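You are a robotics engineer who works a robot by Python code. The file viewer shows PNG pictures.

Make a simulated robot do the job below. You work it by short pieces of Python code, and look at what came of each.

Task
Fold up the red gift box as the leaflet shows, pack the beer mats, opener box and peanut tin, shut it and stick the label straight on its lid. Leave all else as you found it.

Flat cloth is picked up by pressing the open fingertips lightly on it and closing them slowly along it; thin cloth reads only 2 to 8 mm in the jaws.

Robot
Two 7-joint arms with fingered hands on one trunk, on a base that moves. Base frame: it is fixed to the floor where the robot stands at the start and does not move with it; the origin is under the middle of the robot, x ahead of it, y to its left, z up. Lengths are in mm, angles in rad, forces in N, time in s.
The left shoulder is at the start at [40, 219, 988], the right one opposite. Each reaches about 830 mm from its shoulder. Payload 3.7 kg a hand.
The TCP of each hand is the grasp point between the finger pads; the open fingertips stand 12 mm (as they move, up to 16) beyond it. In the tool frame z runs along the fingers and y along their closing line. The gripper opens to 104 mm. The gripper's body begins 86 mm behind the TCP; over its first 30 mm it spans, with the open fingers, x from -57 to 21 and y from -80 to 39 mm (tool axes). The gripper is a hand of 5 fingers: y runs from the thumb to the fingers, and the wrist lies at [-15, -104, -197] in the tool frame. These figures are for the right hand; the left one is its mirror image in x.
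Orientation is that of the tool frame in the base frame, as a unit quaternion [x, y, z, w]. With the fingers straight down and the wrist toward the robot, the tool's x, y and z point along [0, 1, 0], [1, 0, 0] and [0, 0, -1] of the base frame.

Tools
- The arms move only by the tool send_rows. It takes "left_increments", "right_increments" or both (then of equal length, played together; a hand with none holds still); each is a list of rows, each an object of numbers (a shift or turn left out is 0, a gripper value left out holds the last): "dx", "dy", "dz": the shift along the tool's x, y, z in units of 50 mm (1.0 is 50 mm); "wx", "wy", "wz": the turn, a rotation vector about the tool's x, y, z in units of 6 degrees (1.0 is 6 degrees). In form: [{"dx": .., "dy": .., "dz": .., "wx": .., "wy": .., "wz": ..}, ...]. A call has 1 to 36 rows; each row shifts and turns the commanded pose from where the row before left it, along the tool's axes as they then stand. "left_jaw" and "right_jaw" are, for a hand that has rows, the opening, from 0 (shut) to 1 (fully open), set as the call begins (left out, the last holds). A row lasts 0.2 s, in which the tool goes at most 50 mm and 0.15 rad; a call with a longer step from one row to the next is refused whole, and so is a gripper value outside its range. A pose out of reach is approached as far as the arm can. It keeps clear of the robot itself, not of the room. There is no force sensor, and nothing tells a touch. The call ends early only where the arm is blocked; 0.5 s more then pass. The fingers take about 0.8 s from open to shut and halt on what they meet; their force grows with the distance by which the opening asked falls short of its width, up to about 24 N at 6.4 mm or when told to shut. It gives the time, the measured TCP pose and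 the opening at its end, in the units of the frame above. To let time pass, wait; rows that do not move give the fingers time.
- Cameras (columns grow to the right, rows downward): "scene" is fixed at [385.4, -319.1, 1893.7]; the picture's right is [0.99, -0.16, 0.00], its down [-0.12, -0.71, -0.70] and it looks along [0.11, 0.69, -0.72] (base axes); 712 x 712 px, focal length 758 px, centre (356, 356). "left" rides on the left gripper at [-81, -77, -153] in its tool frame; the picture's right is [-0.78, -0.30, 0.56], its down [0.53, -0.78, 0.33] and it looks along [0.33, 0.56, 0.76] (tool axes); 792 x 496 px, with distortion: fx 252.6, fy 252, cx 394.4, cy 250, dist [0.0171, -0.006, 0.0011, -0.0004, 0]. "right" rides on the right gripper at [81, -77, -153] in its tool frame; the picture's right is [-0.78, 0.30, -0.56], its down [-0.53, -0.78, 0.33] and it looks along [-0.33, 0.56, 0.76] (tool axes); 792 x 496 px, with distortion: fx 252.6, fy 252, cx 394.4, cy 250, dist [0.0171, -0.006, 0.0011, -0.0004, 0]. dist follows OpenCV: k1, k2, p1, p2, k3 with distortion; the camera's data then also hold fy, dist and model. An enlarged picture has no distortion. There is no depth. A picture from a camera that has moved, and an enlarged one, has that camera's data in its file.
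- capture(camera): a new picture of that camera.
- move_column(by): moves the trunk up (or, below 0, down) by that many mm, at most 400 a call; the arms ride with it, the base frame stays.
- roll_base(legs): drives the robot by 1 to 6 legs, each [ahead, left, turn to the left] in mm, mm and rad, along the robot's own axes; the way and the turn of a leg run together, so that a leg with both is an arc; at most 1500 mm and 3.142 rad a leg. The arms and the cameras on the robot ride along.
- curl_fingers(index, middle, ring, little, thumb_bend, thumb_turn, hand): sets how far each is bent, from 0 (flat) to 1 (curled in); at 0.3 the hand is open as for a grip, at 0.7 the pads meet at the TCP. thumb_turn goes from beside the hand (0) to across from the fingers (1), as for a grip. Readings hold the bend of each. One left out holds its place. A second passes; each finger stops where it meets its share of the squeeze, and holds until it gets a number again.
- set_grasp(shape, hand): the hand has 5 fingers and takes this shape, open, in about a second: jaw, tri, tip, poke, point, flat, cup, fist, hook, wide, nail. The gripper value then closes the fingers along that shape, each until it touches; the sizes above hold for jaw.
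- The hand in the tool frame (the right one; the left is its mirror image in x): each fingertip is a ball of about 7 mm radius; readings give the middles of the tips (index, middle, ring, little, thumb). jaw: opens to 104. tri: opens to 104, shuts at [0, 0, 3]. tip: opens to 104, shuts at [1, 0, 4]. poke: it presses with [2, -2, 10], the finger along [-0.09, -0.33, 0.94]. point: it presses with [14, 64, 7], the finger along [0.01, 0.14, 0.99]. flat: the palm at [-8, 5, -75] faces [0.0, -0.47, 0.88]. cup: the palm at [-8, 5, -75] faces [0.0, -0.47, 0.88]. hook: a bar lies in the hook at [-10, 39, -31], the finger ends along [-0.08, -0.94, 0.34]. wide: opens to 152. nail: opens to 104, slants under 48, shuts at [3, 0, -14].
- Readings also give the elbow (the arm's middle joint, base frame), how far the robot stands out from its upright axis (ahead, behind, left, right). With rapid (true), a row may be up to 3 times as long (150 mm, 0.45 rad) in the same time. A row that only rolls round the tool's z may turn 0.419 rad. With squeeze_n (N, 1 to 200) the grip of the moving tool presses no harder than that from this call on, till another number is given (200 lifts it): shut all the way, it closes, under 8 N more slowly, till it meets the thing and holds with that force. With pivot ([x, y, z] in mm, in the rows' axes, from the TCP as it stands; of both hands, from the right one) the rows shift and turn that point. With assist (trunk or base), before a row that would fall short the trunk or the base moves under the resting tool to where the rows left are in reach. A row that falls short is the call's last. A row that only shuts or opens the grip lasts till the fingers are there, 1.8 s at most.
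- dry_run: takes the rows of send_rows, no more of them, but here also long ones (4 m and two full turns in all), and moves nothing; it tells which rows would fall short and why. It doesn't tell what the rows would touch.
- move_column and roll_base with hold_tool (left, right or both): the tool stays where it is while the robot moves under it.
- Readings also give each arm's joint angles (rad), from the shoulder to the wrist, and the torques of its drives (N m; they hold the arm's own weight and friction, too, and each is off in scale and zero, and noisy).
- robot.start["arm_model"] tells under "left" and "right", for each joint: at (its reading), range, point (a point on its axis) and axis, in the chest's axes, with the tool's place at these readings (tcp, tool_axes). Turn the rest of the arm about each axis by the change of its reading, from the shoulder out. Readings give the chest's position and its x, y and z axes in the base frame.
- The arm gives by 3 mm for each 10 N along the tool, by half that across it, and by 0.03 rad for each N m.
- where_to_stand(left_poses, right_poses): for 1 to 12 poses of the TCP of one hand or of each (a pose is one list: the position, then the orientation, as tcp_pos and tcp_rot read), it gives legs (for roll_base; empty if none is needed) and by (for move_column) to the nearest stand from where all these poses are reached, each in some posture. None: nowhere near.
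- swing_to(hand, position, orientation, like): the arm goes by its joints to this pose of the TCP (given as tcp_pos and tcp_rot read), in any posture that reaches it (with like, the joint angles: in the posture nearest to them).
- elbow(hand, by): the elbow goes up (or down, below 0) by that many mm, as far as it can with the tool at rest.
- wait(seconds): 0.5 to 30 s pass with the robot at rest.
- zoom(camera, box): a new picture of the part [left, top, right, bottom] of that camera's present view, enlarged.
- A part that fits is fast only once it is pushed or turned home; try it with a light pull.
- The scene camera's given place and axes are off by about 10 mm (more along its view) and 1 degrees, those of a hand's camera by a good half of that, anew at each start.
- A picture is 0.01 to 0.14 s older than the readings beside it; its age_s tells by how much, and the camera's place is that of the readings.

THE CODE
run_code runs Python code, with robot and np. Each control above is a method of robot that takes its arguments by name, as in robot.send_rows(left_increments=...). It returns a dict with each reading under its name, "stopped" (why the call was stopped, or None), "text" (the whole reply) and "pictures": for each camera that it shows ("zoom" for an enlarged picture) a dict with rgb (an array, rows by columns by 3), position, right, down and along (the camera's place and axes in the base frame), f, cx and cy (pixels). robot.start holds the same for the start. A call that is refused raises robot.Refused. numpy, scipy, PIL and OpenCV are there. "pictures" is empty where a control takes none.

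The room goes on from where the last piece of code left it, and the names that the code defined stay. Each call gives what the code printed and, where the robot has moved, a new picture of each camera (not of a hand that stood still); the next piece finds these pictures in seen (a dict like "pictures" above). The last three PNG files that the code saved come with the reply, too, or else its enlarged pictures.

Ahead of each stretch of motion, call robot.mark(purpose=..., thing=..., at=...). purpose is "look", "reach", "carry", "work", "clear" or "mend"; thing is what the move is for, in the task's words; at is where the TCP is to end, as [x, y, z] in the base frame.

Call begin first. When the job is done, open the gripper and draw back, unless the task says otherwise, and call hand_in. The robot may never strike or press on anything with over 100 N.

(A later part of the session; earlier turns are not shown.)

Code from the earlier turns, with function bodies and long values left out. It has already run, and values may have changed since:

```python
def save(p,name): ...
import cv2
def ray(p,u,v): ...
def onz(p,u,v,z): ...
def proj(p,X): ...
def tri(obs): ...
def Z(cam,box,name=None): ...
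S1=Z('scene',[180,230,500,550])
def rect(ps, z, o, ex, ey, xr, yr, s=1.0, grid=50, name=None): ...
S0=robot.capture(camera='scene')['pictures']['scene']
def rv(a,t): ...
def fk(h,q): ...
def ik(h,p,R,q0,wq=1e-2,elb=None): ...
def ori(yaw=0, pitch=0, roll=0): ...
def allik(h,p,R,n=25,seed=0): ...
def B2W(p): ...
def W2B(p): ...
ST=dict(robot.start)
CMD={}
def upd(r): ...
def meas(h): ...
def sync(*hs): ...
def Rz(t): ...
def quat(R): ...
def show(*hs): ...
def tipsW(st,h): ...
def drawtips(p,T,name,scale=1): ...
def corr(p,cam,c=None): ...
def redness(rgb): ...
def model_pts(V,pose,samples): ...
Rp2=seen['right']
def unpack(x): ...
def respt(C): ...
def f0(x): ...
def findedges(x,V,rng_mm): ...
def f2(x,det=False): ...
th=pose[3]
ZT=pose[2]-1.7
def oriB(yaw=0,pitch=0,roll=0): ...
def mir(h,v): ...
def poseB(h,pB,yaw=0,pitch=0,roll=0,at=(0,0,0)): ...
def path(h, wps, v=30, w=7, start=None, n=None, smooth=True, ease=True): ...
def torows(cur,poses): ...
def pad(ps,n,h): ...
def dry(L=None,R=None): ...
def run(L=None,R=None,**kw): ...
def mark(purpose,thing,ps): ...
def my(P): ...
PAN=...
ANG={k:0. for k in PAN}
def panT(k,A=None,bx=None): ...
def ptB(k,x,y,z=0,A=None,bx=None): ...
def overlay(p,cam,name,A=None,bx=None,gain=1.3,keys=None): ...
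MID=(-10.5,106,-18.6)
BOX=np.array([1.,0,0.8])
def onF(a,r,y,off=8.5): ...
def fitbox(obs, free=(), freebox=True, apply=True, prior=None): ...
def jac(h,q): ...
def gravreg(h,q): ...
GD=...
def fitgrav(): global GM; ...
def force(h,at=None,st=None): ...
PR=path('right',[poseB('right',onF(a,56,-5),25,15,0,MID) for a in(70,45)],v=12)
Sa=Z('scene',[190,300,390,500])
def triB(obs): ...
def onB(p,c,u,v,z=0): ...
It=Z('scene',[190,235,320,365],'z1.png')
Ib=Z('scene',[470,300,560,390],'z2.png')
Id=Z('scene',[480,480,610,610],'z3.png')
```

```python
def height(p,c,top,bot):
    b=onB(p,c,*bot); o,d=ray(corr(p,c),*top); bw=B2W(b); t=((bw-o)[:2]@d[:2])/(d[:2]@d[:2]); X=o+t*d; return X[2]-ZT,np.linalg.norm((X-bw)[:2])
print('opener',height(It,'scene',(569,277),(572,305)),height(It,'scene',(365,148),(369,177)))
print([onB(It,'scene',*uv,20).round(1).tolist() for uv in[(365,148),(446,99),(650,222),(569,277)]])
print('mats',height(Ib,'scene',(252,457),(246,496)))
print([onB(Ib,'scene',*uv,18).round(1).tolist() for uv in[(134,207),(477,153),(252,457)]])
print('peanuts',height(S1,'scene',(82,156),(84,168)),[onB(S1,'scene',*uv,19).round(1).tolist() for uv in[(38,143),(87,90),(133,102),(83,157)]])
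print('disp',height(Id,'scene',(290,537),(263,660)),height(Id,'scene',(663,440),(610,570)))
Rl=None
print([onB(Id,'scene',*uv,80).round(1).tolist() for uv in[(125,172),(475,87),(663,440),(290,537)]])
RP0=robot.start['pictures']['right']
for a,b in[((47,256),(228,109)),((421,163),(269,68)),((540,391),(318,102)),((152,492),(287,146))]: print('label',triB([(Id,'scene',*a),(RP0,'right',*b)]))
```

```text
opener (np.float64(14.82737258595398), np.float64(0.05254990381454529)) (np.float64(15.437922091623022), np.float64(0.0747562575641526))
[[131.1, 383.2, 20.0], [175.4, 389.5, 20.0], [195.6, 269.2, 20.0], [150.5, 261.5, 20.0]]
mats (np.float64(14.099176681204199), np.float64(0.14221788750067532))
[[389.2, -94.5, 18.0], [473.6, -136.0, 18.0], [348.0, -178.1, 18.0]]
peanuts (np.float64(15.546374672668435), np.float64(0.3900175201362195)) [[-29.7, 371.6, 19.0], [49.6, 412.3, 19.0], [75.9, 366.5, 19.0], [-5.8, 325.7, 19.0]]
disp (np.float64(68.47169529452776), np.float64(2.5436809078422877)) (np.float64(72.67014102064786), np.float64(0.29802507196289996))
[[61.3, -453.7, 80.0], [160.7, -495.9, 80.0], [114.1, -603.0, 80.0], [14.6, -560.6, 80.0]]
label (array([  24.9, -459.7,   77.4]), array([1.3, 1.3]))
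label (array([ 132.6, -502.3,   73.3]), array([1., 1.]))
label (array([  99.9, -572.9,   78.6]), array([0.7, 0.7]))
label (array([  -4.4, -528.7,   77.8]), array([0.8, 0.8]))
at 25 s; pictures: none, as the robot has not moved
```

```python
MCP=np.array([[9,24,-58],[-11,27,-61],[-30,25,-62],[-47,15,-64.]]); FL=np.array([80,89,82,66.])
TIPS={'flat':[[11,94,-20.5],[-10.5,106,-18.6],[-33,98,-24],[-55,73,-33],[41,56,-47]],
 'jaw':[[6,59,3],[-11,59,4],[-28,60,0],[-43,57,-19],[0,-60,2]],'shut':[[6,7,4],[-11,7,4],[-27,8,0],[-42,10,-12],[0,-8,3]],
 'c5':[[6,33,8],[-11,33,9],[-27,34,5],[-42,34,-11],[41,56,-47]]}
def handsph(h,pose,tips):
    if isinstance(tips,str): tips=TIPS[tips]
    tips=np.array(tips,float); S=[]
    def seg(a,b,ra,rb,nm,n=4):
        for t in np.linspace(0,1,n): S.append((np.array(a)*(1-t)+np.array(b)*t,ra*(1-t)+rb*t,nm))
    for i in range(4):
        d=tips[i]-MCP[i];L=np.linalg.norm(d);u=d/L;nrm=np.array([0,u[2],-u[1]]);hh=np.sqrt(max(FL[i]**2-L*L,0))/2*.85
        pip=MCP[i]+d*.46+nrm*hh; dip=MCP[i]+d*.78+nrm*hh*.65
        seg(MCP[i],pip,11,10,'f%d'%i);seg(pip,dip,10,9,'f%d'%i,3);seg(dip*.7+tips[i]*.3,tips[i],7.5,7.5,'tip%d'%i,3)
        seg(MCP[i]+[0,-8,-6],np.array([-15+(MCP[i][0]+19)*.4,-45,-118]),14,24,'palm',5)
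    tb=np.array([14,-32,-92.]); seg(tb,tb*.5+tips[4]*.5,18,12,'thumb',4); seg(tb*.5+tips[4]*.5,tips[4],11,8.5,'thumb',5)
    seg([-15,-66,-146],[-15,-104,-197],42,48,'wrist',3); seg([84,-84,-162],[84,-84,-162],26,26,'cam',1); seg([70,-88,-168],[10,-100,-185],10,10,'cam',4)
    p,R=pose; P=np.array([W2B(p+R@mir(h,a)) for a,_,_ in S]); return P,np.array([a[1] for a in S]),[a[2] for a in S]
def dpoly(P,R,t,poly):
    Q=(P-t)@R; poly=np.array(poly,np.float32); d=np.array([-cv2.pointPolygonTest(poly,(float(a[0]),float(a[1])),True) for a in Q]).clip(0)
    return np.hypot(d,Q[:,2])
def dbox(P,c,yaw,half):
    Q=abs((P-c)@Rz(np.radians(yaw)))-half; return np.linalg.norm(Q.clip(0),axis=1)+Q.max(1).clip(None,0)
lb=np.array([279.3,-241.4,0]);lx=np.array([218.8,-654.5,0])-lb;lw=np.linalg.norm(lx);lx/=lw;ly=np.array([421,-265.7,263.5])-lb;ly-=lx*(ly@lx);lh=np.linalg.norm(ly);ly/=lh
OBST={'table':(np.array([210+2,-300+16-17,-15]),-4.6,np.array([348,740,15])),'disp':(np.array([85,-530,38]),-23,np.array([62,60,38])),
 'opener':(np.array([164,328,7.5]),9,np.array([23,62,7.5])),'nuts':(np.array([24,370,8]),28,np.array([45,27,8])),'mats':(np.array([412,-156,7]),-26,np.array([47,47,7]))}
def clear(h,pose,tips,A=None,bx=None,other=None,lim=15,tilt=None):
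    P,r,nm=handsph(h,pose,tips); D={}
    for k in PAN:
        R,t=panT(k,A,bx)
        if tilt is not None: R,t=tilt[0]@R,tilt[0]@t+tilt[1]
        D[k]=dpoly(P,R,t,PAN[k][3])-r-1
    for k,o in OBST.items(): D[k]=dbox(P,*o)-r
    D['leaflet']=dpoly(P,np.stack([lx,ly,np.cross(lx,ly)],1),lb,[(0,0),(lw,0),(lw,lh),(0,lh)])-r
    D['wall']=(465-0.075*(P[:,0]+76)-P[:,1])-r
    if other is not None:
        P2,r2,_=handsph(*other); D['other']=(np.linalg.norm(P[:,None]-P2[None],axis=2)-r2[None]).min(1)-r
    return ' '.join('%s/%s:%.0f'%(k,nm[int(d.argmin())],d.min()) for k,d in D.items() if d.min()<lim)
def X2B(p,bx=None):
    bx=BOX if bx is None else bx; return Rz(np.radians(bx[2]))@np.array(p,float)+np.array([bx[0],bx[1],0])
def B2X(p,bx=None):
    bx=BOX if bx is None else bx; return Rz(-np.radians(bx[2]))@(np.array(p,float)-np.array([bx[0],bx[1],0]))
def RX(): return Rz(th+np.radians(BOX[2]))
def poseX(h,p,yaw=0,pitch=0,roll=0,at=(0,0,0)): return poseB(h,X2B(p),yaw+BOX[2],pitch,roll,at)
def poseR(h,p,Rx,at=(0,0,0)):
    R=RX()@Rx; return B2W(X2B(p))-R@mir(h,at),R
def yz(y,z):
    z=np.array(z,float);z/=np.linalg.norm(z);y=np.array(y,float);y-=z*(y@z);y/=np.linalg.norm(y); return np.stack([np.cross(y,z),y,z],1)
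def shake(beta,gam=5,h='right',dip=0):
    b=np.radians(beta); sg=1 if h=='right' else -1
    return rv([1,0,0],-sg*np.radians(dip))@yz([np.sin(b),0,-np.cos(b)],[0,sg,0])@rv([1,0,0],np.radians(gam))
def chestpose(st=None):
    st=st or ST; return np.array(st['chest position']),np.array(st['chest axes']).T
def simik(h,poses,q0=None,ch=None,every=4,verbose=True):
    c,Rc=ch or chestpose(); q=np.array(q0 if q0 is not None else ST[h+'_joint angles'],float); out=[]
    for i,(p,R) in enumerate(poses):
        q,e,pts=ik(h,Rc.T@(p-c),Rc.T@R,q,wq=2e-3); out.append(q)
        if verbose and (i%every==0 or i==len(poses)-1): print('  ',i,np.round(q,2).tolist(),'e%.1f'%e,'elb',W2B(Rc@pts[3]+c).round(0),'wr',W2B(Rc@pts[5]+c).round(0))
    return q
C5=(-11,33,9)
standB=X2B([-500,-50,0]); hd=th+np.radians(BOX[2]); chN=(np.r_[B2W(standB)[:2],1117.],Rz(hd)); print(standB)
def lidpt(beta,r,y,off=8.5): b=np.radians(beta); return np.array([76+r*np.cos(b)+off*np.sin(b),y,r*np.sin(b)-off*np.cos(b)+1])
Rw=poseR('right',[170,-235,100],shake(35),C5)
# move before the drive: same poses in the robot's frame
def rel(pose,chA,chB): Rr=chB[1]@chA[1].T; return Rr@(pose[0]-chA[0])+chB[0],Rr@pose[1]
chO=(chestpose()[0],Rz(ST['robot x, y, heading'][2]))
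Rw0=rel(Rw,chN,chO); Lw=poseX('left',[-100,20,110],-45,13,0,MID); Lw0=rel(Lw,chN,chO)
PR=path('right',[poseB('right',[-150,-130,70],40,15,0,MID),Rw0],v=35)
PL=path('left',[poseB('left',[10,40,110],-70,3,0,MID),Lw0],v=30)
for h,ps in(('right',PR),('left',PL)):
    for i,p in enumerate(ps): print(h,i,clear(h,p,'flat',other=('left' if h=='right' else 'right',pad(PL if h=='right' else PR,40,h)[i],'flat')))
qR=simik('right',PR); qL=simik('left',PL)
simik('right',[poseR('right',lidpt(b,120,-112),shake(b if b<70 else 70+(b-70)*.6),C5) for b in range(35,135,15)],q0=qR,ch=chN,every=1)
simik('left',[poseX('left',p,-45,13,0,MID) for p in([-103,20,64],[-132,20,13])]+[poseX('left',[-20,70,5],-80,0,0,MID)],q0=qL,ch=chN,every=1);
```

```text
[-467.3 -125.5    0. ]
right 0 F/tip2:14
right 1 
right 2 
right 3 
right 4 
right 5 
right 6 
right 7 
right 8 
right 9 
right 10 
right 11 
right 12 
right 13 
right 14 
right 15 
right 16 
right 17 
right 18 
right 19 
right 20 
right 21 
right 22 
left 0 base/tip1:11 table/tip1:13
left 1 
left 2 
left 3 
left 4 
left 5 
left 6 
left 7 
left 8 
left 9 
left 10 
left 11 
left 12 
   0 [0.35, 0.45, -1.01, 2.21, -0.03, -1.26, 0.73] e0.0 elb [-433. -417.   63.] wr [-328. -160.  157.]
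   4 [0.35, 1.04, -0.86, 2.42, 0.49, -0.87, 0.63] e0.0 elb [-472. -561.  177.] wr [-333. -303.  193.]
   8 [0.42, 1.21, -0.75, 2.3, 1.06, -0.74, 0.73] e0.0 elb [-478. -586.  225.] wr [-288. -363.  219.]
   12 [0.5, 1.18, -0.67, 2.03, 1.59, -0.81, 0.71] e0.0 elb [-466. -583.  225.] wr [-225. -415.  227.]
   16 [0.66, 0.99, -0.66, 1.63, 1.85, -1.02, 0.83] e0.0 elb [-418. -553.  198.] wr [-142. -455.  219.]
   20 [0.94, 0.68, -0.71, 0.99, 1.95, -1.23, 0.98] e0.0 elb [-328. -483.  196.] wr [ -34. -477.  202.]
   22 [1.15, 0.46, -0.72, 0.47, 1.96, -1.34, 0.91] e0.0 elb [-273. -426.  229.] wr [  14. -480.  195.]
   0 [0.84, 0.5, -0.56, 1.15, 1.31, -1.42, -1.05] e0.0 elb [-318.  286.  159.] wr [-32. 229. 198.]
   4 [0.81, 0.63, -0.46, 1.46, 1.37, -1.48, -0.76] e0.0 elb [-338.  323.  169.] wr [-75. 249. 275.]
   8 [0.45, 0.77, -0.31, 2.0, 1.25, -1.3, -0.36] e0.0 elb [-423.  360.  135.] wr [-194.  227.  261.]
   12 [-0.05, 0.57, -0.09, 2.48, 0.9, -1.36, -0.13] e15.0 elb [-534.  315.   68.] wr [-332.  180.  232.]
   0 [1.07, 0.29, -0.77, 0.57, 1.91, -1.11, 1.0] e0.0 elb [-110. -376.  200.] wr [ 174. -315.  158.]
   1 [0.9, 0.43, -0.71, 0.99, 1.88, -0.93, 0.95] e0.0 elb [-142. -424.  163.] wr [ 133. -321.  161.]
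   2 [0.74, 0.5, -0.62, 1.24, 1.88, -0.79, 0.77] e0.0 elb [-174. -449.  135.] wr [  92. -326.  153.]
   3 [0.6, 0.53, -0.53, 1.41, 1.89, -0.72, 0.6] e0.0 elb [-204. -462.  113.] wr [  57. -332.  143.]
   4 [0.45, 0.53, -0.44, 1.53, 1.92, -0.68, 0.42] e0.0 elb [-236. -469.   92.] wr [  23. -337.  128.]
   5 [0.31, 0.48, -0.34, 1.61, 1.97, -0.7, 0.17] e0.0 elb [-271. -463.   70.] wr [  -7. -341.  104.]
   6 [0.18, 0.41, -0.24, 1.63, 2.04, -0.77, -0.11] e0.0 elb [-306. -448.   50.] wr [ -32. -345.   73.]
   0 [-0.23, 0.54, -0.12, 2.48, 0.75, -1.21, -0.21] e0.0 elb [-525.  249.   66.] wr [-278.  151.  191.]
   1 [-0.44, 0.53, -0.13, 2.42, 0.69, -1.01, -0.33] e0.0 elb [-580.  237.   79.] wr [-307.  147.  140.]
   2 [0.43, 0.56, -0.22, 1.63, 1.23, -1.62, -1.04] e0.0 elb [-352.  277.   98.] wr [-71. 264. 184.]
at 25 s; pictures: none, as the robot has not moved
```

```python
hd=th+np.radians(BOX[2]+8); standB=X2B([-505,-55,0]); chN=(np.r_[B2W(standB)[:2],1117.],Rz(hd)); print(standB)
Rw=poseR('right',[160,-235,95],shake(35,0),C5); Rw0=rel(Rw,chN,chO); Lw=poseX('left',[-100,15,95],-52,13,0,MID); Lw0=rel(Lw,chN,chO)
PR=path('right',[poseB('right',[-135,-120,45],35,15,0,MID),Rw0],v=40,w=8)
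PL=path('left',[poseB('left',[15,35,115],-72,3,0,MID),Lw0],v=30)
PL=[CMD['left']]*2+PL
for h,ps in(('right',PR),('left',PL)):
    for i,p in enumerate(ps):
        c=clear(h,p,'flat',other=('left' if h=='right' else 'right',pad(PL if h=='right' else PR,40,h)[i],'flat'))
        if c: print(h,i,c)
qR=simik('right',PR); qL=simik('left',PL)
simik('right',[poseR('right',lidpt(b,120,-112),shake(b if b<70 else 70+(b-70)*.6,0),C5) for b in range(35,135,15)],q0=qR,ch=chN,every=1)
simik('left',[poseX('left',p,-52,13,0,MID) for p in([-103,20,64],[-132,20,13])]+[poseX('left',[-20,70,5],-80,0,0,MID)],q0=qL,ch=chN,every=1);
dry(PL,PR)
print('after drive:',clear('left',Lw,'flat',lim=40),'|',clear('right',Rw,'c5',lim=40))
print('before drive:',clear('left',Lw0,'flat',lim=40),'|',clear('right',Rw0,'c5',lim=40))
```

```text
[-471.5 -131.2    0. ]
right 9 table/tip3:14
right 10 table/tip3:11
right 11 table/tip3:8
right 12 table/tip3:6
right 13 table/tip3:5
right 14 table/tip3:6
right 15 table/tip2:7
right 16 table/tip2:9
right 17 table/tip2:13
left 0 base/tip1:-8 table/tip1:-7
left 1 base/tip1:-8 table/tip1:-7
left 2 base/tip1:12 table/tip1:14
   0 [0.34, 0.46, -1.01, 2.21, -0.03, -1.25, 0.73] e0.0 elb [-435. -419.   63.] wr [-328. -162.  154.]
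   4 [0.28, 1.02, -0.82, 2.35, 0.45, -0.84, 0.8] e0.0 elb [-482. -557.  166.] wr [-324. -309.  172.]
   8 [0.3, 1.29, -0.72, 2.17, 1.14, -0.55, 0.83] e0.0 elb [-500. -596.  243.] wr [-282. -408.  185.]
   12 [0.36, 1.26, -0.61, 1.84, 1.83, -0.7, 0.69] e0.0 elb [-490. -593.  238.] wr [-221. -486.  191.]
   16 [0.64, 1.03, -0.64, 1.4, 1.98, -0.99, 0.97] e0.0 elb [-426. -560.  204.] wr [-134. -532.  197.]
   19 [0.91, 0.81, -0.69, 1.0, 1.99, -1.14, 1.16] e0.0 elb [-354. -516.  206.] wr [ -62. -540.  205.]
   0 [0.83, 0.48, -0.58, 1.11, 1.3, -1.39, -1.09] e0.0 elb [-317.  280.  155.] wr [-30. 224. 180.]
   4 [0.9, 0.56, -0.52, 1.27, 1.36, -1.52, -0.92] e0.0 elb [-314.  303.  179.] wr [-40. 241. 266.]
   8 [0.76, 0.64, -0.43, 1.56, 1.38, -1.46, -0.72] e0.0 elb [-349.  326.  159.] wr [-93. 240. 274.]
   12 [0.37, 0.71, -0.36, 2.13, 1.21, -1.28, -0.35] e0.0 elb [-434.  345.  114.] wr [-225.  185.  243.]
   14 [0.19, 0.68, -0.39, 2.34, 1.0, -1.22, -0.2] e0.0 elb [-476.  338.   93.] wr [-288.  153.  222.]
   0 [0.94, 0.58, -0.8, 0.98, 1.85, -0.95, 1.27] e0.0 elb [-106. -424.  185.] wr [ 162. -305.  173.]
   1 [0.79, 0.69, -0.73, 1.27, 1.81, -0.74, 1.18] e0.0 elb [-134. -462.  167.] wr [ 117. -312.  173.]
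   2 [0.62, 0.74, -0.63, 1.48, 1.81, -0.57, 0.98] e0.0 elb [-166. -486.  146.] wr [  74. -318.  161.]
   3 [0.45, 0.75, -0.51, 1.62, 1.84, -0.47, 0.77] e0.0 elb [-197. -499.  127.] wr [  37. -323.  147.]
   4 [0.28, 0.7, -0.38, 1.73, 1.89, -0.44, 0.53] e0.0 elb [-233. -500.  103.] wr [   4. -328.  129.]
   5 [0.11, 0.59, -0.22, 1.78, 1.96, -0.5, 0.21] e0.0 elb [-276. -484.   72.] wr [ -27. -333.  103.]
   6 [-0.02, 0.44, -0.08, 1.78, 2.04, -0.63, -0.13] e0.0 elb [-319. -455.   46.] wr [ -52. -336.   69.]
   0 [0.09, 0.7, -0.39, 2.29, 0.98, -1.12, -0.28] e0.0 elb [-509.  290.   91.] wr [-259.  174.  191.]
   1 [-0.09, 0.72, -0.4, 2.27, 0.92, -0.96, -0.38] e0.0 elb [-554.  283.   92.] wr [-287.  169.  140.]
   2 [0.65, 0.51, -0.51, 1.46, 1.3, -1.54, -1.08] e0.0 elb [-358.  281.  122.] wr [-71. 264. 184.]
left 15 every row is in reach
left fingertips at the last pose, as now bent (base frame): [[277.0, 515.0, 879.0], [297.0, 528.0, 876.0], [303.0, 552.0, 880.0], [295.0, 583.0, 888.0], [225.0, 514.0, 892.0]]
right 20 every row is in reach
right fingertips at the last pose, as now bent (base frame): [[685.0, 371.0, 840.0], [675.0, 369.0, 816.0], [656.0, 358.0, 811.0], [631.0, 335.0, 816.0], [697.0, 348.0, 887.0]]
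after drive: F/tip0:23 | 
before drive:  | disp/palm:33
at 25 s; pictures: scene
```

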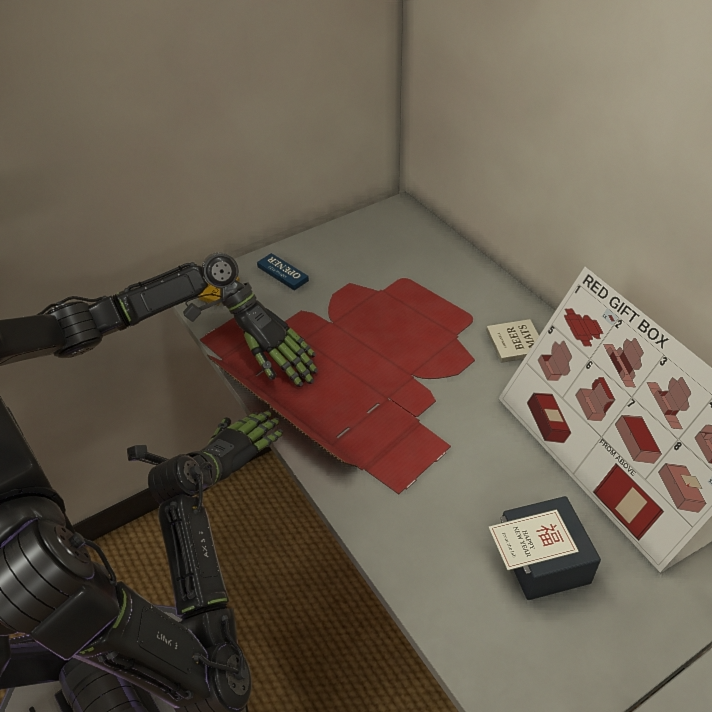

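```python
Rw=poseR('right',[160,-220,135],shake(35,0),C5); Rw0=rel(Rw,chN,chO)
PR=path('right',[poseB('right',[-140,-110,60],35,15,0,MID),Rw0],v=40,w=8)
for i,p in enumerate(PR):
    c=clear('right',p,'flat',lim=25)
    if c: print(i,c)
def driveto(pB,hd,**kw):
    x0,y0,h0=ST['robot x, y, heading']; t=hd-h0; D=Rz(-h0)[:2,:2]@(B2W([*pB[:2],0])[:2]-np.array([x0,y0]))
    V=np.array([[np.sin(t),-(1-np.cos(t))],[1-np.cos(t),np.sin(t)]])/t if abs(t)>1e-4 else np.eye(2)
    al=np.linalg.solve(V,D); cA=(np.r_[x0,y0,0],Rz(h0)); r=upd(robot.roll_base(legs=[[float(al[0]),float(al[1]),float(t)]],**kw))
    x1,y1,h1=ST['robot x, y, heading']; cB=(np.r_[x1,y1,0],Rz(h1))
    for h in('left','right'):
        if kw.get('hold_tool') not in(h,'both'): CMD[h]=rel(CMD[h],cA,cB)
    print('base at B',W2B([x1,y1,0])[:2],np.degrees(h1-th)); return r
robot.mark(purpose='reach',thing='red gift box',at=Rw[0].round(1).tolist())
run(PL,PR)
upd(robot.curl_fingers(hand='right',index=.5,middle=.5,ring=.5,little=.5))
driveto(standB,hd); show(); print(ST['right_fingertips'])
```

```text
0 F/tip2:15
base at B [-469.7 -127.9] 16.035530042290986
left tcpB [-152.8   58.3   51.7] err [ 0.1 -3.7 -1.2] rot err [ 0.2  0.1 -0.1] w 0.0 bend [0.0, 0.0, 0.0, 0.0, 0.7, 0.0]
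   q [0.206, 0.702, -0.419, 2.328, 1.002, -1.197, -0.192] elbowB [-479.7  302.8   97. ] tq [6.44, 4.39, 4.98, 4.42, 0.25, 1.11, 0.13]
   tipsB [[-97.3, -11.8, 96.8], [-74.2, -2.6, 94.7], [-65.0, 19.2, 96.9], [-66.3, 52.0, 106.7], [-150.3, -2.2, 109.9]]
right tcpB [ 205.3 -209.8  168.6] err [-2.1 -3.9  0.4] rot err [0.3 0.2 0.4] w 50.7 bend [0.5, 0.5, 0.5, 0.5, 0.33, 0.13]
   q [0.923, 0.813, -0.634, 1.091, 1.911, -1.162, 1.292] elbowB [-124.  -491.6  213.7] tq [15.62, 6.83, 5.78, 4.11, 0.82, 0.55, -0.17]
   tipsB [[228.6, -202.7, 144.7], [215.2, -204.5, 134.5], [202.1, -210.6, 124.4], [187.8, -224.6, 113.1], [276.7, -246.2, 145.9]]
t 34.3 base [66.6, 328.9, 0.778] chest [71.6, 328.7, 1118.6]
[[6.1, 33.4, 3.5], [-10.9, 34.0, 3.6], [-28.0, 34.4, -0.6], [-47.7, 34.3, -12.4], [40.7, 55.8, -46.6]]
at 34 s; pictures: scene, right, left
```

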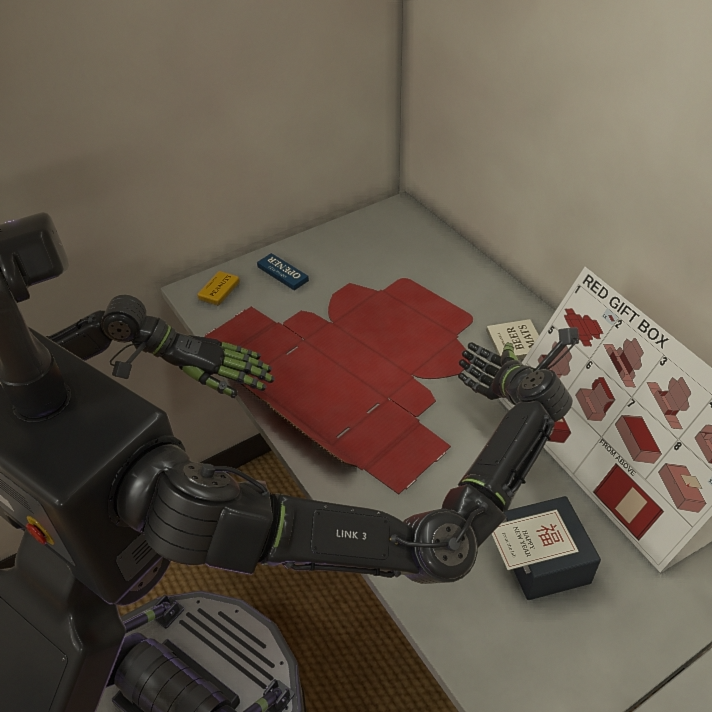

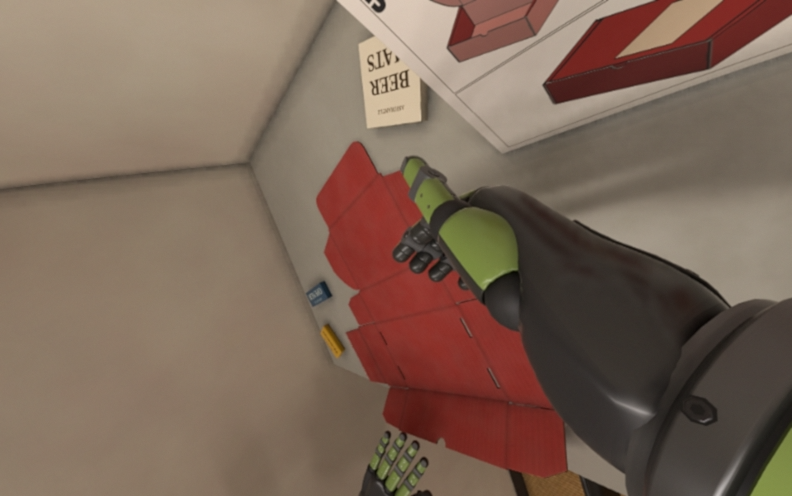

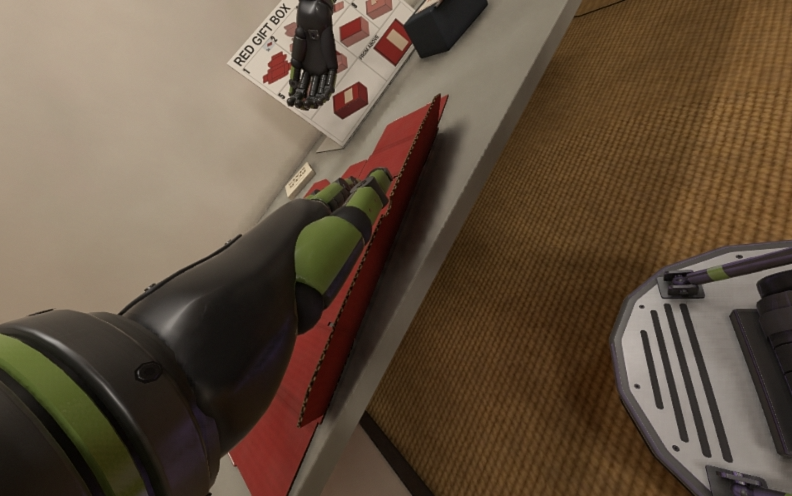

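```python
sync(); GD+=[(h,ST[h+'_joint angles'],ST[h+'_joint torques']) for h in('left','right')]; fitgrav()
TIPS['c5']=ST['right_fingertips']; C5=(-11,34,3.6)
Sa=Z('scene',[190,300,390,500]); overlay(Sa,'scene','z1.png'); overlay(seen['left'],'left','z2.png'); overlay(seen['right'],'right','z3.png')
PL=path('left',[(*poseX('left',[-101,15,70],-52,13,0,MID),14)]+[poseX('left',p,-52,13,0,MID) for p in([-116,15,48],[-127,15,26],[-130,15,14])],v=7)
def tiltT(tau):
    R=Rz(np.radians(BOX[2]))@rv([0,-1,0],np.radians(tau))@Rz(-np.radians(BOX[2])); c=X2B([-76,0,0]); return R,c-R@c
for i,p in enumerate(PL):
    # find the wall angle at first touch
    for om in np.arange(54,-1,-2):
        A=dict(ANG);A['F']=om;P,r,nm=handsph('left',p,'flat'); d=np.min([dpoly(P,*panT(k,A),PAN[k][3])-r-1 for k in('F','eFL')],0)
        R,t=panT('F',A)
        if d.min()>0 and True: last=om;break
    print(i,om,nm[int(d.argmin())],clear('left',p,'flat',A=A,lim=8))
```

```text
mass [2.78 0.06 1.34 0.15 0.46] rms [0.74 0.34 0.4  0.32 0.16 0.13 0.15]
0 54 tip0 
1 54 tip0 F/tip0:1
2 44 tip0 F/tip0:2
3 38 tip0 F/tip0:2
4 34 tip0 F/tip0:1
5 30 tip0 F/tip0:1
6 24 tip0 F/tip0:2
7 20 tip0 F/tip0:0
8 14 tip0 F/tip0:2
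9 54 tip3 F/tip3:5
10 54 tip3 
11 54 tip3 table/tip1:6
at 34 s; pictures: z1.png, z2.png, z3.png
```

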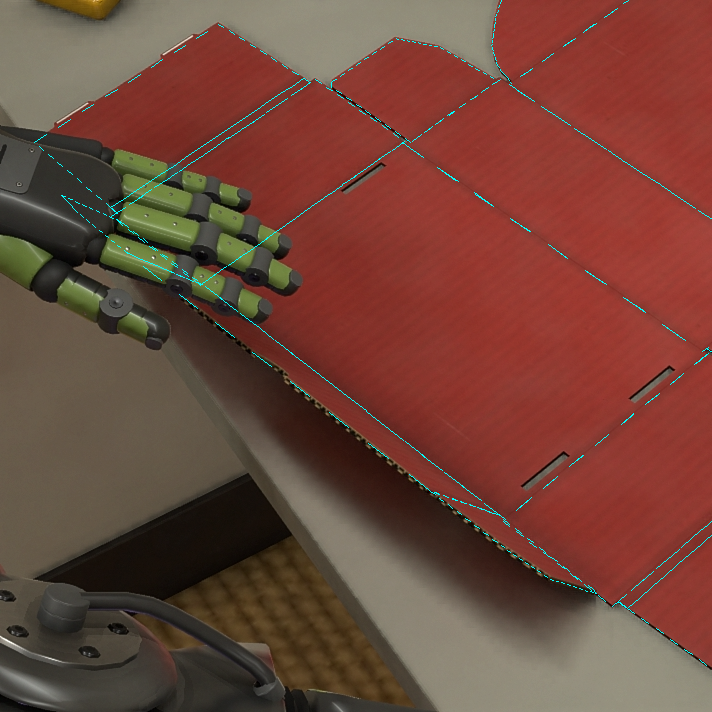

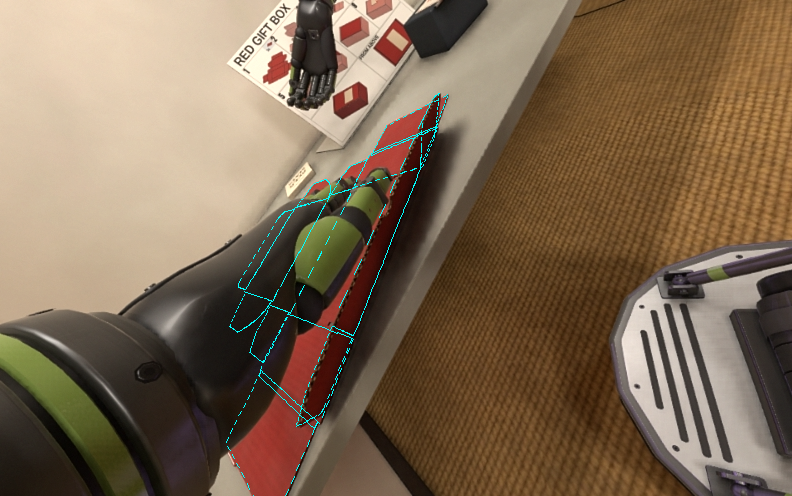

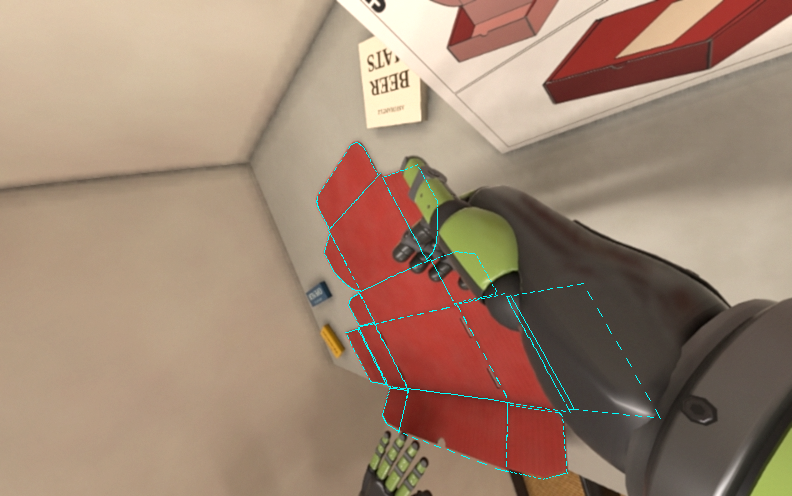

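```python
PL=path('left',[(*poseX('left',[-90,20,68],-52,13,0,MID),14)]+[poseX('left',p,-52,13,0,MID) for p in([-104,20,47],[-116,20,27],[-120,20,14])],v=6)
mark('work','red gift box',PL)
run(PL,None); show('left'); force('left')
Sa=Z('scene',[190,200,490,500],'z1.png')
```

```text
left tcpB [-180.9   60.4  -27.4] err [-0.8  1.   0.6] rot err [-0.1  0.1  0. ] w 95.9 bend [0.01, 0.0, 0.0, 0.0, 0.7, 0.0]
   q [-0.038, 0.738, -0.447, 2.244, 0.927, -0.946, -0.356] elbowB [-540.1  292.    96.5] tq [4.78, 5.41, 4.04, 4.66, 0.24, 0.47, 0.07]
   tipsB [[-125.5, -8.3, 16.8], [-101.9, 0.3, 16.0], [-92.9, 22.2, 18.1], [-94.4, 55.1, 27.6], [-178.0, 0.3, 31.2]]
t 37.5 base [66.6, 328.9, 0.778] chest [71.4, 328.4, 1118.6]
left pushes with (B) [-2.4  2.6 -1. ] resid [ 0.3 -0.6  0.3  0.  -0.  -0.1 -0. ]
at 37 s; pictures: scene, left, z1.png
```

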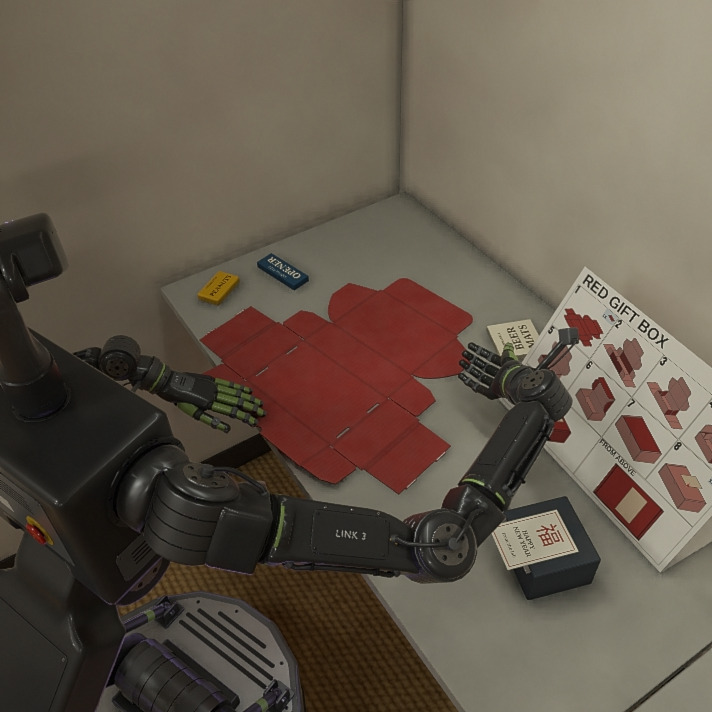

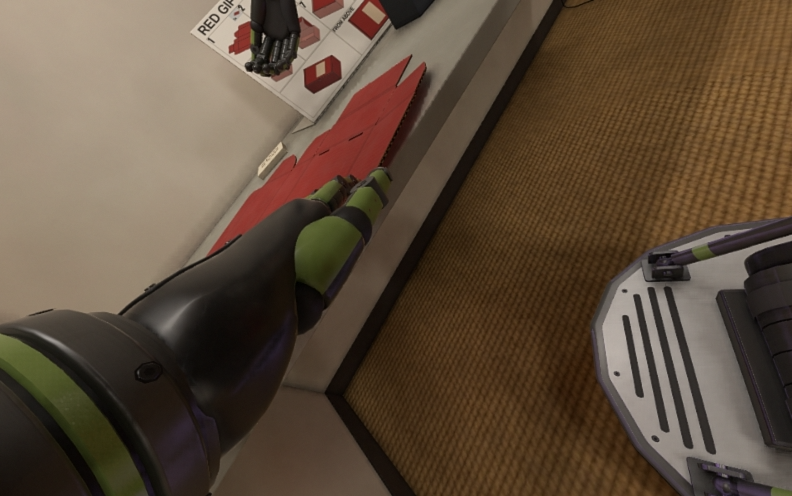

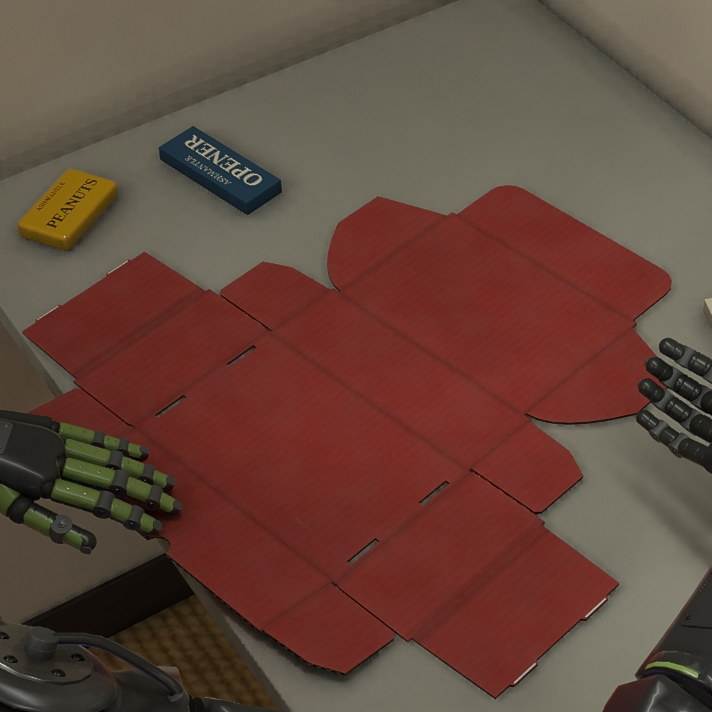

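```python
prev=dict(ST)
PL=path('left',[(*poseX('left',[-110,15,75],-50,15,0,MID),18),poseX('left',[-85,-25,150],-40,20,0,MID)],v=28)
simik('left',PL)
mark('mend','red gift box',PL)
run(PL,None); upd(robot.set_grasp(shape='jaw',hand='left')); show('left'); force('left')
Sa=Z('scene',[190,320,390,520]); overlay(Sa,'scene','z1.png')
```

```text
0 [-0.04, 0.74, -0.44, 2.26, 0.93, -0.95, -0.34] e0.0 elb [-539.  292.   99.] wr [-276.  171.  147.]
   4 [0.06, 0.68, -0.39, 2.41, 0.85, -1.11, -0.12] e0.0 elb [-512.  285.   89.] wr [-277.  154.  207.]
   7 [0.14, 0.34, -0.42, 2.48, 0.59, -1.4, -0.01] e5.7 elb [-458.  202.   42.] wr [-271.  101.  245.]
left tcpB [-145.    -2.1   95.7] err [ 0.  -1.2 -0.6] rot err [ 0.3  0.1 -0.3] w 100.1 bend [0.29, 0.27, 0.26, 0.25, 0.32, 0.92]
   q [0.199, 0.456, -0.515, 2.505, 0.564, -1.339, 0.117] elbowB [-459.   236.2   57.4] tq [6.72, 0.63, 3.66, 4.15, 0.03, 1.03, 0.06]
   tipsB [[-99.4, -37.5, 114.7], [-87.0, -25.8, 113.7], [-78.6, -11.2, 118.6], [-78.7, 8.7, 136.9], [-190.9, 17.2, 74.0]]
t 40.5 base [66.6, 328.9, 0.778] chest [71.8, 328.3, 1119.1]
left pushes with (B) [-0.6  0.8 -0.4] resid [ 0.1 -1.2  0.8 -0.2  0.2 -0.1 -0. ]
at 40 s; pictures: scene, left, z1.png
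```

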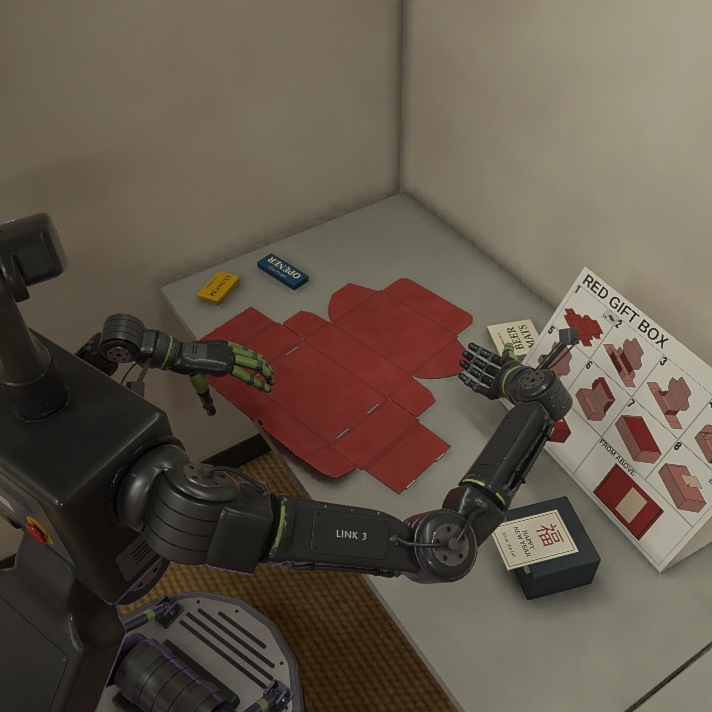

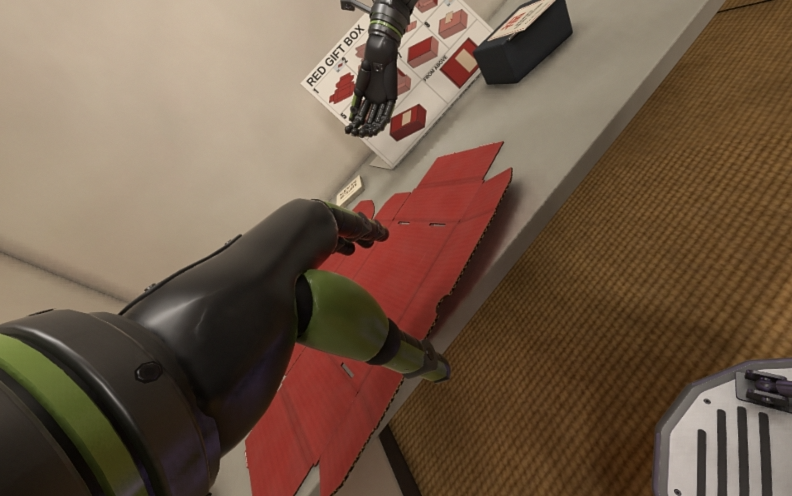

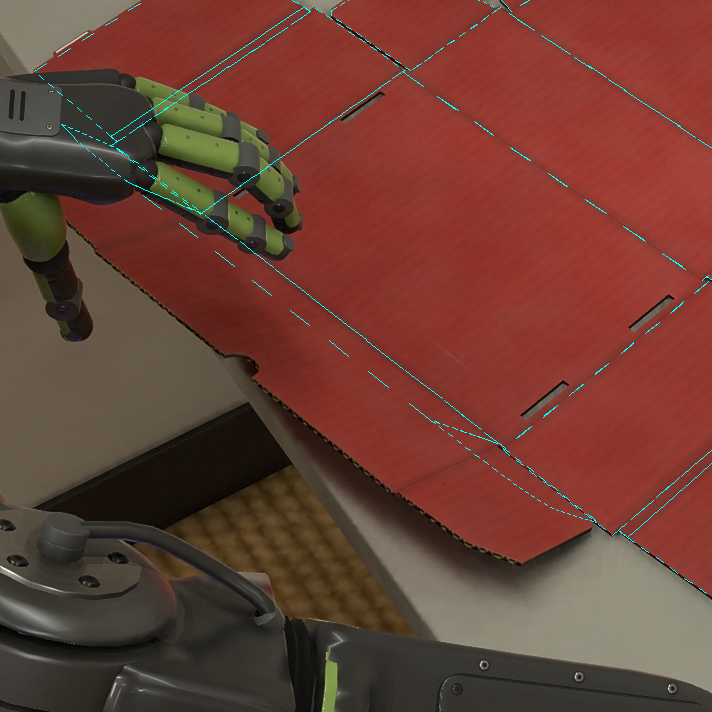

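```python
ANG['F']=20
fitbox([(Sa,'scene','eFR',(-135.4,-188.4),(523,561))],free=['F'],freebox=False)
print(prev['left_joint torques'],gravreg('left',prev['left_joint angles'])@GM, ST['left_joint torques'],gravreg('left',ST['left_joint angles'])@GM)
Z('scene',[320,410,370,460],'z1.png'); Z('left',[400,130,560,230],'z2.png'); Z('right',[370,200,490,300],'z3.png');
```

```text
box [20.3 -4.1  8.3] {'F': np.float64(23.4)} res [0.3 0.1]
[4.78, 5.41, 4.04, 4.66, 0.24, 0.47, 0.07] [5.3 4.8 3.7 5.5 0.5 1.2 0.1] [6.72, 0.63, 3.66, 4.15, 0.03, 1.03, 0.06] [ 6.9  1.5  2.8  4.6 -0.1  1.3  0.1]
at 40 s; pictures: z1.png, z2.png, z3.png
```

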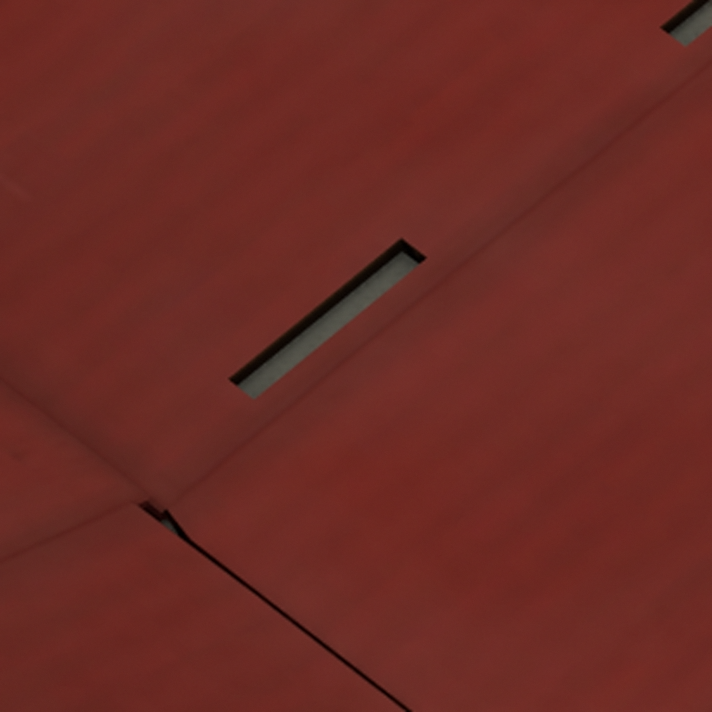

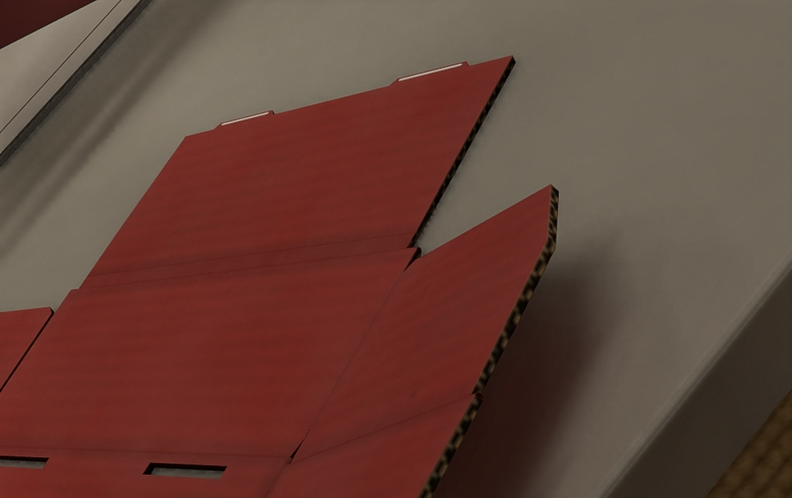

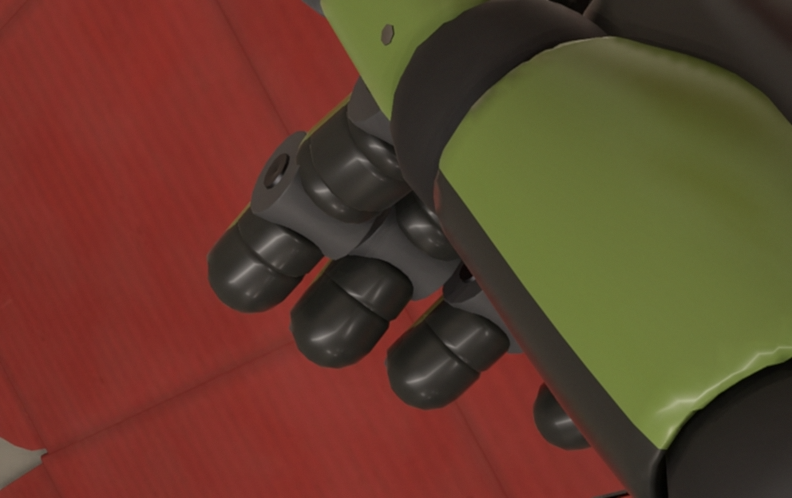

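```python
def jawtips(w):
    k=w/104; return (np.array(TIPS['shut'])*(1-k)+np.array(TIPS['jaw'])*k).tolist()
om=np.radians(35); n_=np.array([np.sin(om),0,np.cos(om)]); d_=np.array([np.cos(om),0,-np.sin(om)])
Rp=rv(n_,np.radians(-28))@yz(n_,d_); pp=np.array([-76,-70,1.5])-d_*56
Lpin=poseR('left',pp,Rp); Lpre=poseR('left',pp-Rp[:,2]*40+[0,0,-8],Rp)
PL=path('left',[Lpre,(*Lpin,12)],v=25)
for i,p in enumerate(PL): print(i,B2X(W2B(p[0])),clear('left',p,jawtips(34),lim=12))
q=simik('left',PL,every=2)
Rl=rv([1,0,0],np.radians(-14))@rv([0,1,0],np.radians(12))@Rp
Llift=poseR('left',pp+[-12,5,125],Rl); P2=path('left',[Llift],start=Lpin,v=15); simik('left',P2,q0=q,every=3)
dry(PL+P2)
```

```text
0 [-164.1   19.4   91.5] 
1 [-164.8    5.    82.4] 
2 [-164.3   -8.2   74. ] 
3 [-162.5  -20.3   66.3] 
4 [-159.9  -31.2   59.3] 
5 [-156.4  -40.7   53.1] 
6 [-152.3  -48.8   47.6] F/thumb:10
7 [-146.9  -55.7   42.8] F/thumb:7
8 [-138.3  -62.2   38.6] F/thumb:6 table/thumb:8
9 [-127.6  -67.7   35.1] F/thumb:3 table/thumb:5
10 [-121.9  -70.    33.6] F/thumb:0 table/thumb:3
   0 [0.03, 0.23, -0.37, 2.48, 0.53, -1.36, -0.12] e7.1 elb [-481.  161.   29.] wr [-278.   96.  230.]
   2 [-0.37, -0.15, -0.26, 2.47, 0.48, -1.1, -0.57] e0.0 elb [-565.   12.   40.] wr [-311.   67.  176.]
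   4 [-0.53, -0.12, -0.33, 2.34, 0.63, -0.64, -0.71] e0.0 elb [-611.    7.   57.] wr [-326.   38.  120.]
   6 [-0.49, 0.05, -0.51, 2.15, 0.82, -0.11, -0.75] e0.0 elb [-620.   59.   51.] wr [-332.    5.   65.]
   8 [-0.43, 0.06, -0.57, 2.06, 0.83, -0.0, -0.74] e0.0 elb [-602.   64.   43.] wr [-318.   -9.   49.]
   10 [-0.38, 0.02, -0.57, 2.0, 0.83, -0.0, -0.74] e0.0 elb [-584.   58.   37.] wr [-300.  -15.   44.]
   0 [-0.4, -0.01, -0.54, 2.03, 0.83, -0.05, -0.74] e0.0 elb [-587.   48.   39.] wr [-301.  -14.   52.]
   3 [-0.5, -0.2, -0.44, 2.18, 0.73, -0.33, -0.67] e0.0 elb [-594.  -16.   58.] wr [-303.  -10.   98.]
   6 [-0.55, -0.37, -0.42, 2.32, 0.59, -0.56, -0.55] e0.0 elb [-585.  -67.   79.] wr [-306.   -5.  144.]
   9 [-0.5, -0.37, -0.47, 2.42, 0.34, -0.68, -0.23] e0.0 elb [-572.  -64.   73.] wr [-308.   -1.  182.]
left 21 every row is in reach
left fingertips at the last pose, as now bent (base frame): [[402.0, 569.0, 983.0], [402.0, 584.0, 976.0], [394.0, 599.0, 970.0], [371.0, 613.0, 968.0], [348.0, 503.0, 907.0]]
at 40 s; pictures: scene
```

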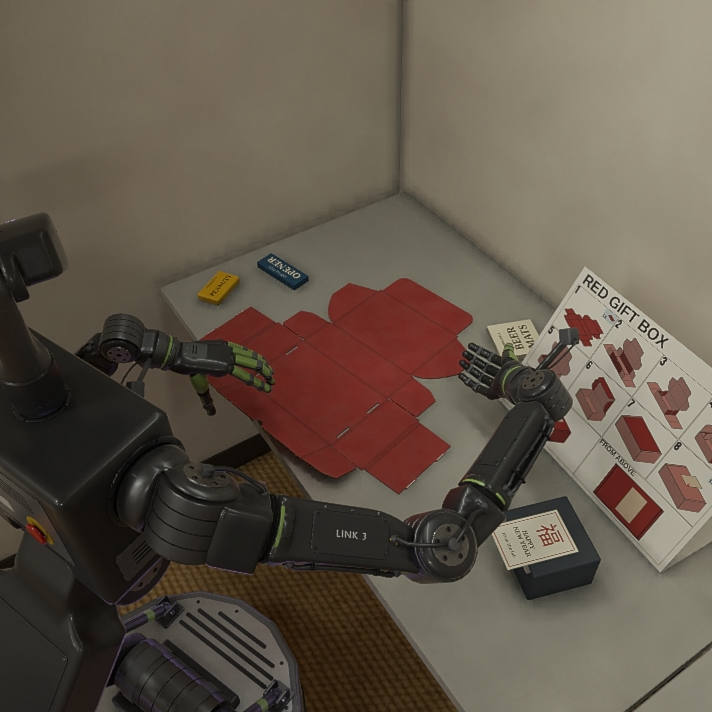

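```python
om=np.radians(52); n_=np.array([np.sin(om),0,np.cos(om)]); d_=np.array([np.cos(om),0,-np.sin(om)])
Rp=rv(n_,np.radians(-25))@yz(n_,d_); pp=np.array([-76,-65,1.5])-d_*53
Lpin=poseR('left',pp,Rp); Lpre=poseR('left',pp+[-28,8,2],Rp)
PL=path('left',[Lpre,(*Lpin,10)],v=22)
for i,p in enumerate(PL): print(i,B2X(W2B(p[0])),clear('left',p,jawtips(72),lim=12))
for w_ in(72,50,25,3):
    P,r,nm=handsph('left',Lpin,jawtips(w_)); k=[i for i,a in enumerate(nm) if a=='thumb'][-1]; t=B2X(P[k]); print(w_,t,'r',np.hypot(t[0]+76,t[2]),'ang',np.degrees(np.arctan2(t[2],-76-t[0])))
q=simik('left',PL,every=2)
Rl=rv([1,0,0],np.radians(-14))@rv([0,1,0],np.radians(5))@Rp
Llift=poseR('left',pp+[-10,5,125],Rl); P2=path('left',[Llift],start=Lpin,v=15); simik('left',P2,q0=q,every=3)
dry(PL+P2)
```

```text
0 [-162.3   16.2   89.5] 
1 [-159.8   -3.8   76.8] 
2 [-156.3  -21.6   65.8] 
3 [-151.7  -36.4   56.7] 
4 [-146.2  -47.9   50. ] 
5 [-139.6  -55.2   46. ] 
6 [-132.1  -58.9   44.7] 
7 [-123.3  -61.8   43.8] F/thumb:7 table/thumb:8
8 [-113.7  -64.1   43.3] F/thumb:-1 table/thumb:6
9 [-108.6  -65.    43.3] F/thumb:-3 table/thumb:6
72 [-142.   -66.    14.5] r 67.59444894869844 ang 12.41079722470107
50 [-133.2  -66.1   21.1] r 61.011389322271405 ang 20.281507465029623
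25 [-123.2  -66.2   28.7] r 55.264462264559285 ang 31.253543171280484
3 [-114.5  -66.3   35.3] r 52.19863922348798 ang 42.543125566203976
   0 [0.06, 0.29, -0.43, 2.48, 0.5, -1.35, -0.03] e4.7 elb [-475.  178.   34.] wr [-277.   90.  231.]
   2 [-0.17, 0.15, -0.52, 2.43, 0.2, -1.05, 0.01] e0.0 elb [-535.  115.   25.] wr [-297.   47.  183.]
   4 [-0.35, 0.0, -0.54, 2.32, 0.02, -0.73, 0.05] e0.0 elb [-575.   54.   35.] wr [-305.   10.  140.]
   6 [-0.43, -0.11, -0.53, 2.23, -0.05, -0.53, 0.08] e0.0 elb [-586.   14.   45.] wr [-302.  -13.  116.]
   8 [-0.37, -0.14, -0.52, 2.17, -0.04, -0.54, 0.09] e0.0 elb [-566.   10.   40.] wr [-283.  -15.  115.]
   9 [-0.35, -0.15, -0.52, 2.16, -0.04, -0.55, 0.09] e0.0 elb [-561.   10.   39.] wr [-278.  -15.  115.]
   0 [-0.35, -0.15, -0.52, 2.18, -0.03, -0.57, 0.09] e0.0 elb [-559.    8.   39.] wr [-279.  -14.  121.]
   3 [-0.33, -0.19, -0.52, 2.29, -0.0, -0.73, 0.12] e0.0 elb [-548.   -2.   40.] wr [-281.   -6.  160.]
   6 [-0.29, -0.26, -0.51, 2.39, 0.02, -0.89, 0.16] e0.0 elb [-530.  -17.   41.] wr [-283.    1.  198.]
   9 [-0.24, -0.33, -0.51, 2.46, 0.02, -1.03, 0.19] e0.0 elb [-509.  -33.   45.] wr [-285.    7.  230.]
left 20 every row is in reach
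left fingertips at the last pose, as now bent (base frame): [[417.0, 585.0, 985.0], [416.0, 600.0, 976.0], [408.0, 614.0, 970.0], [385.0, 628.0, 971.0], [352.0, 514.0, 924.0]]
at 40 s; pictures: scene
```

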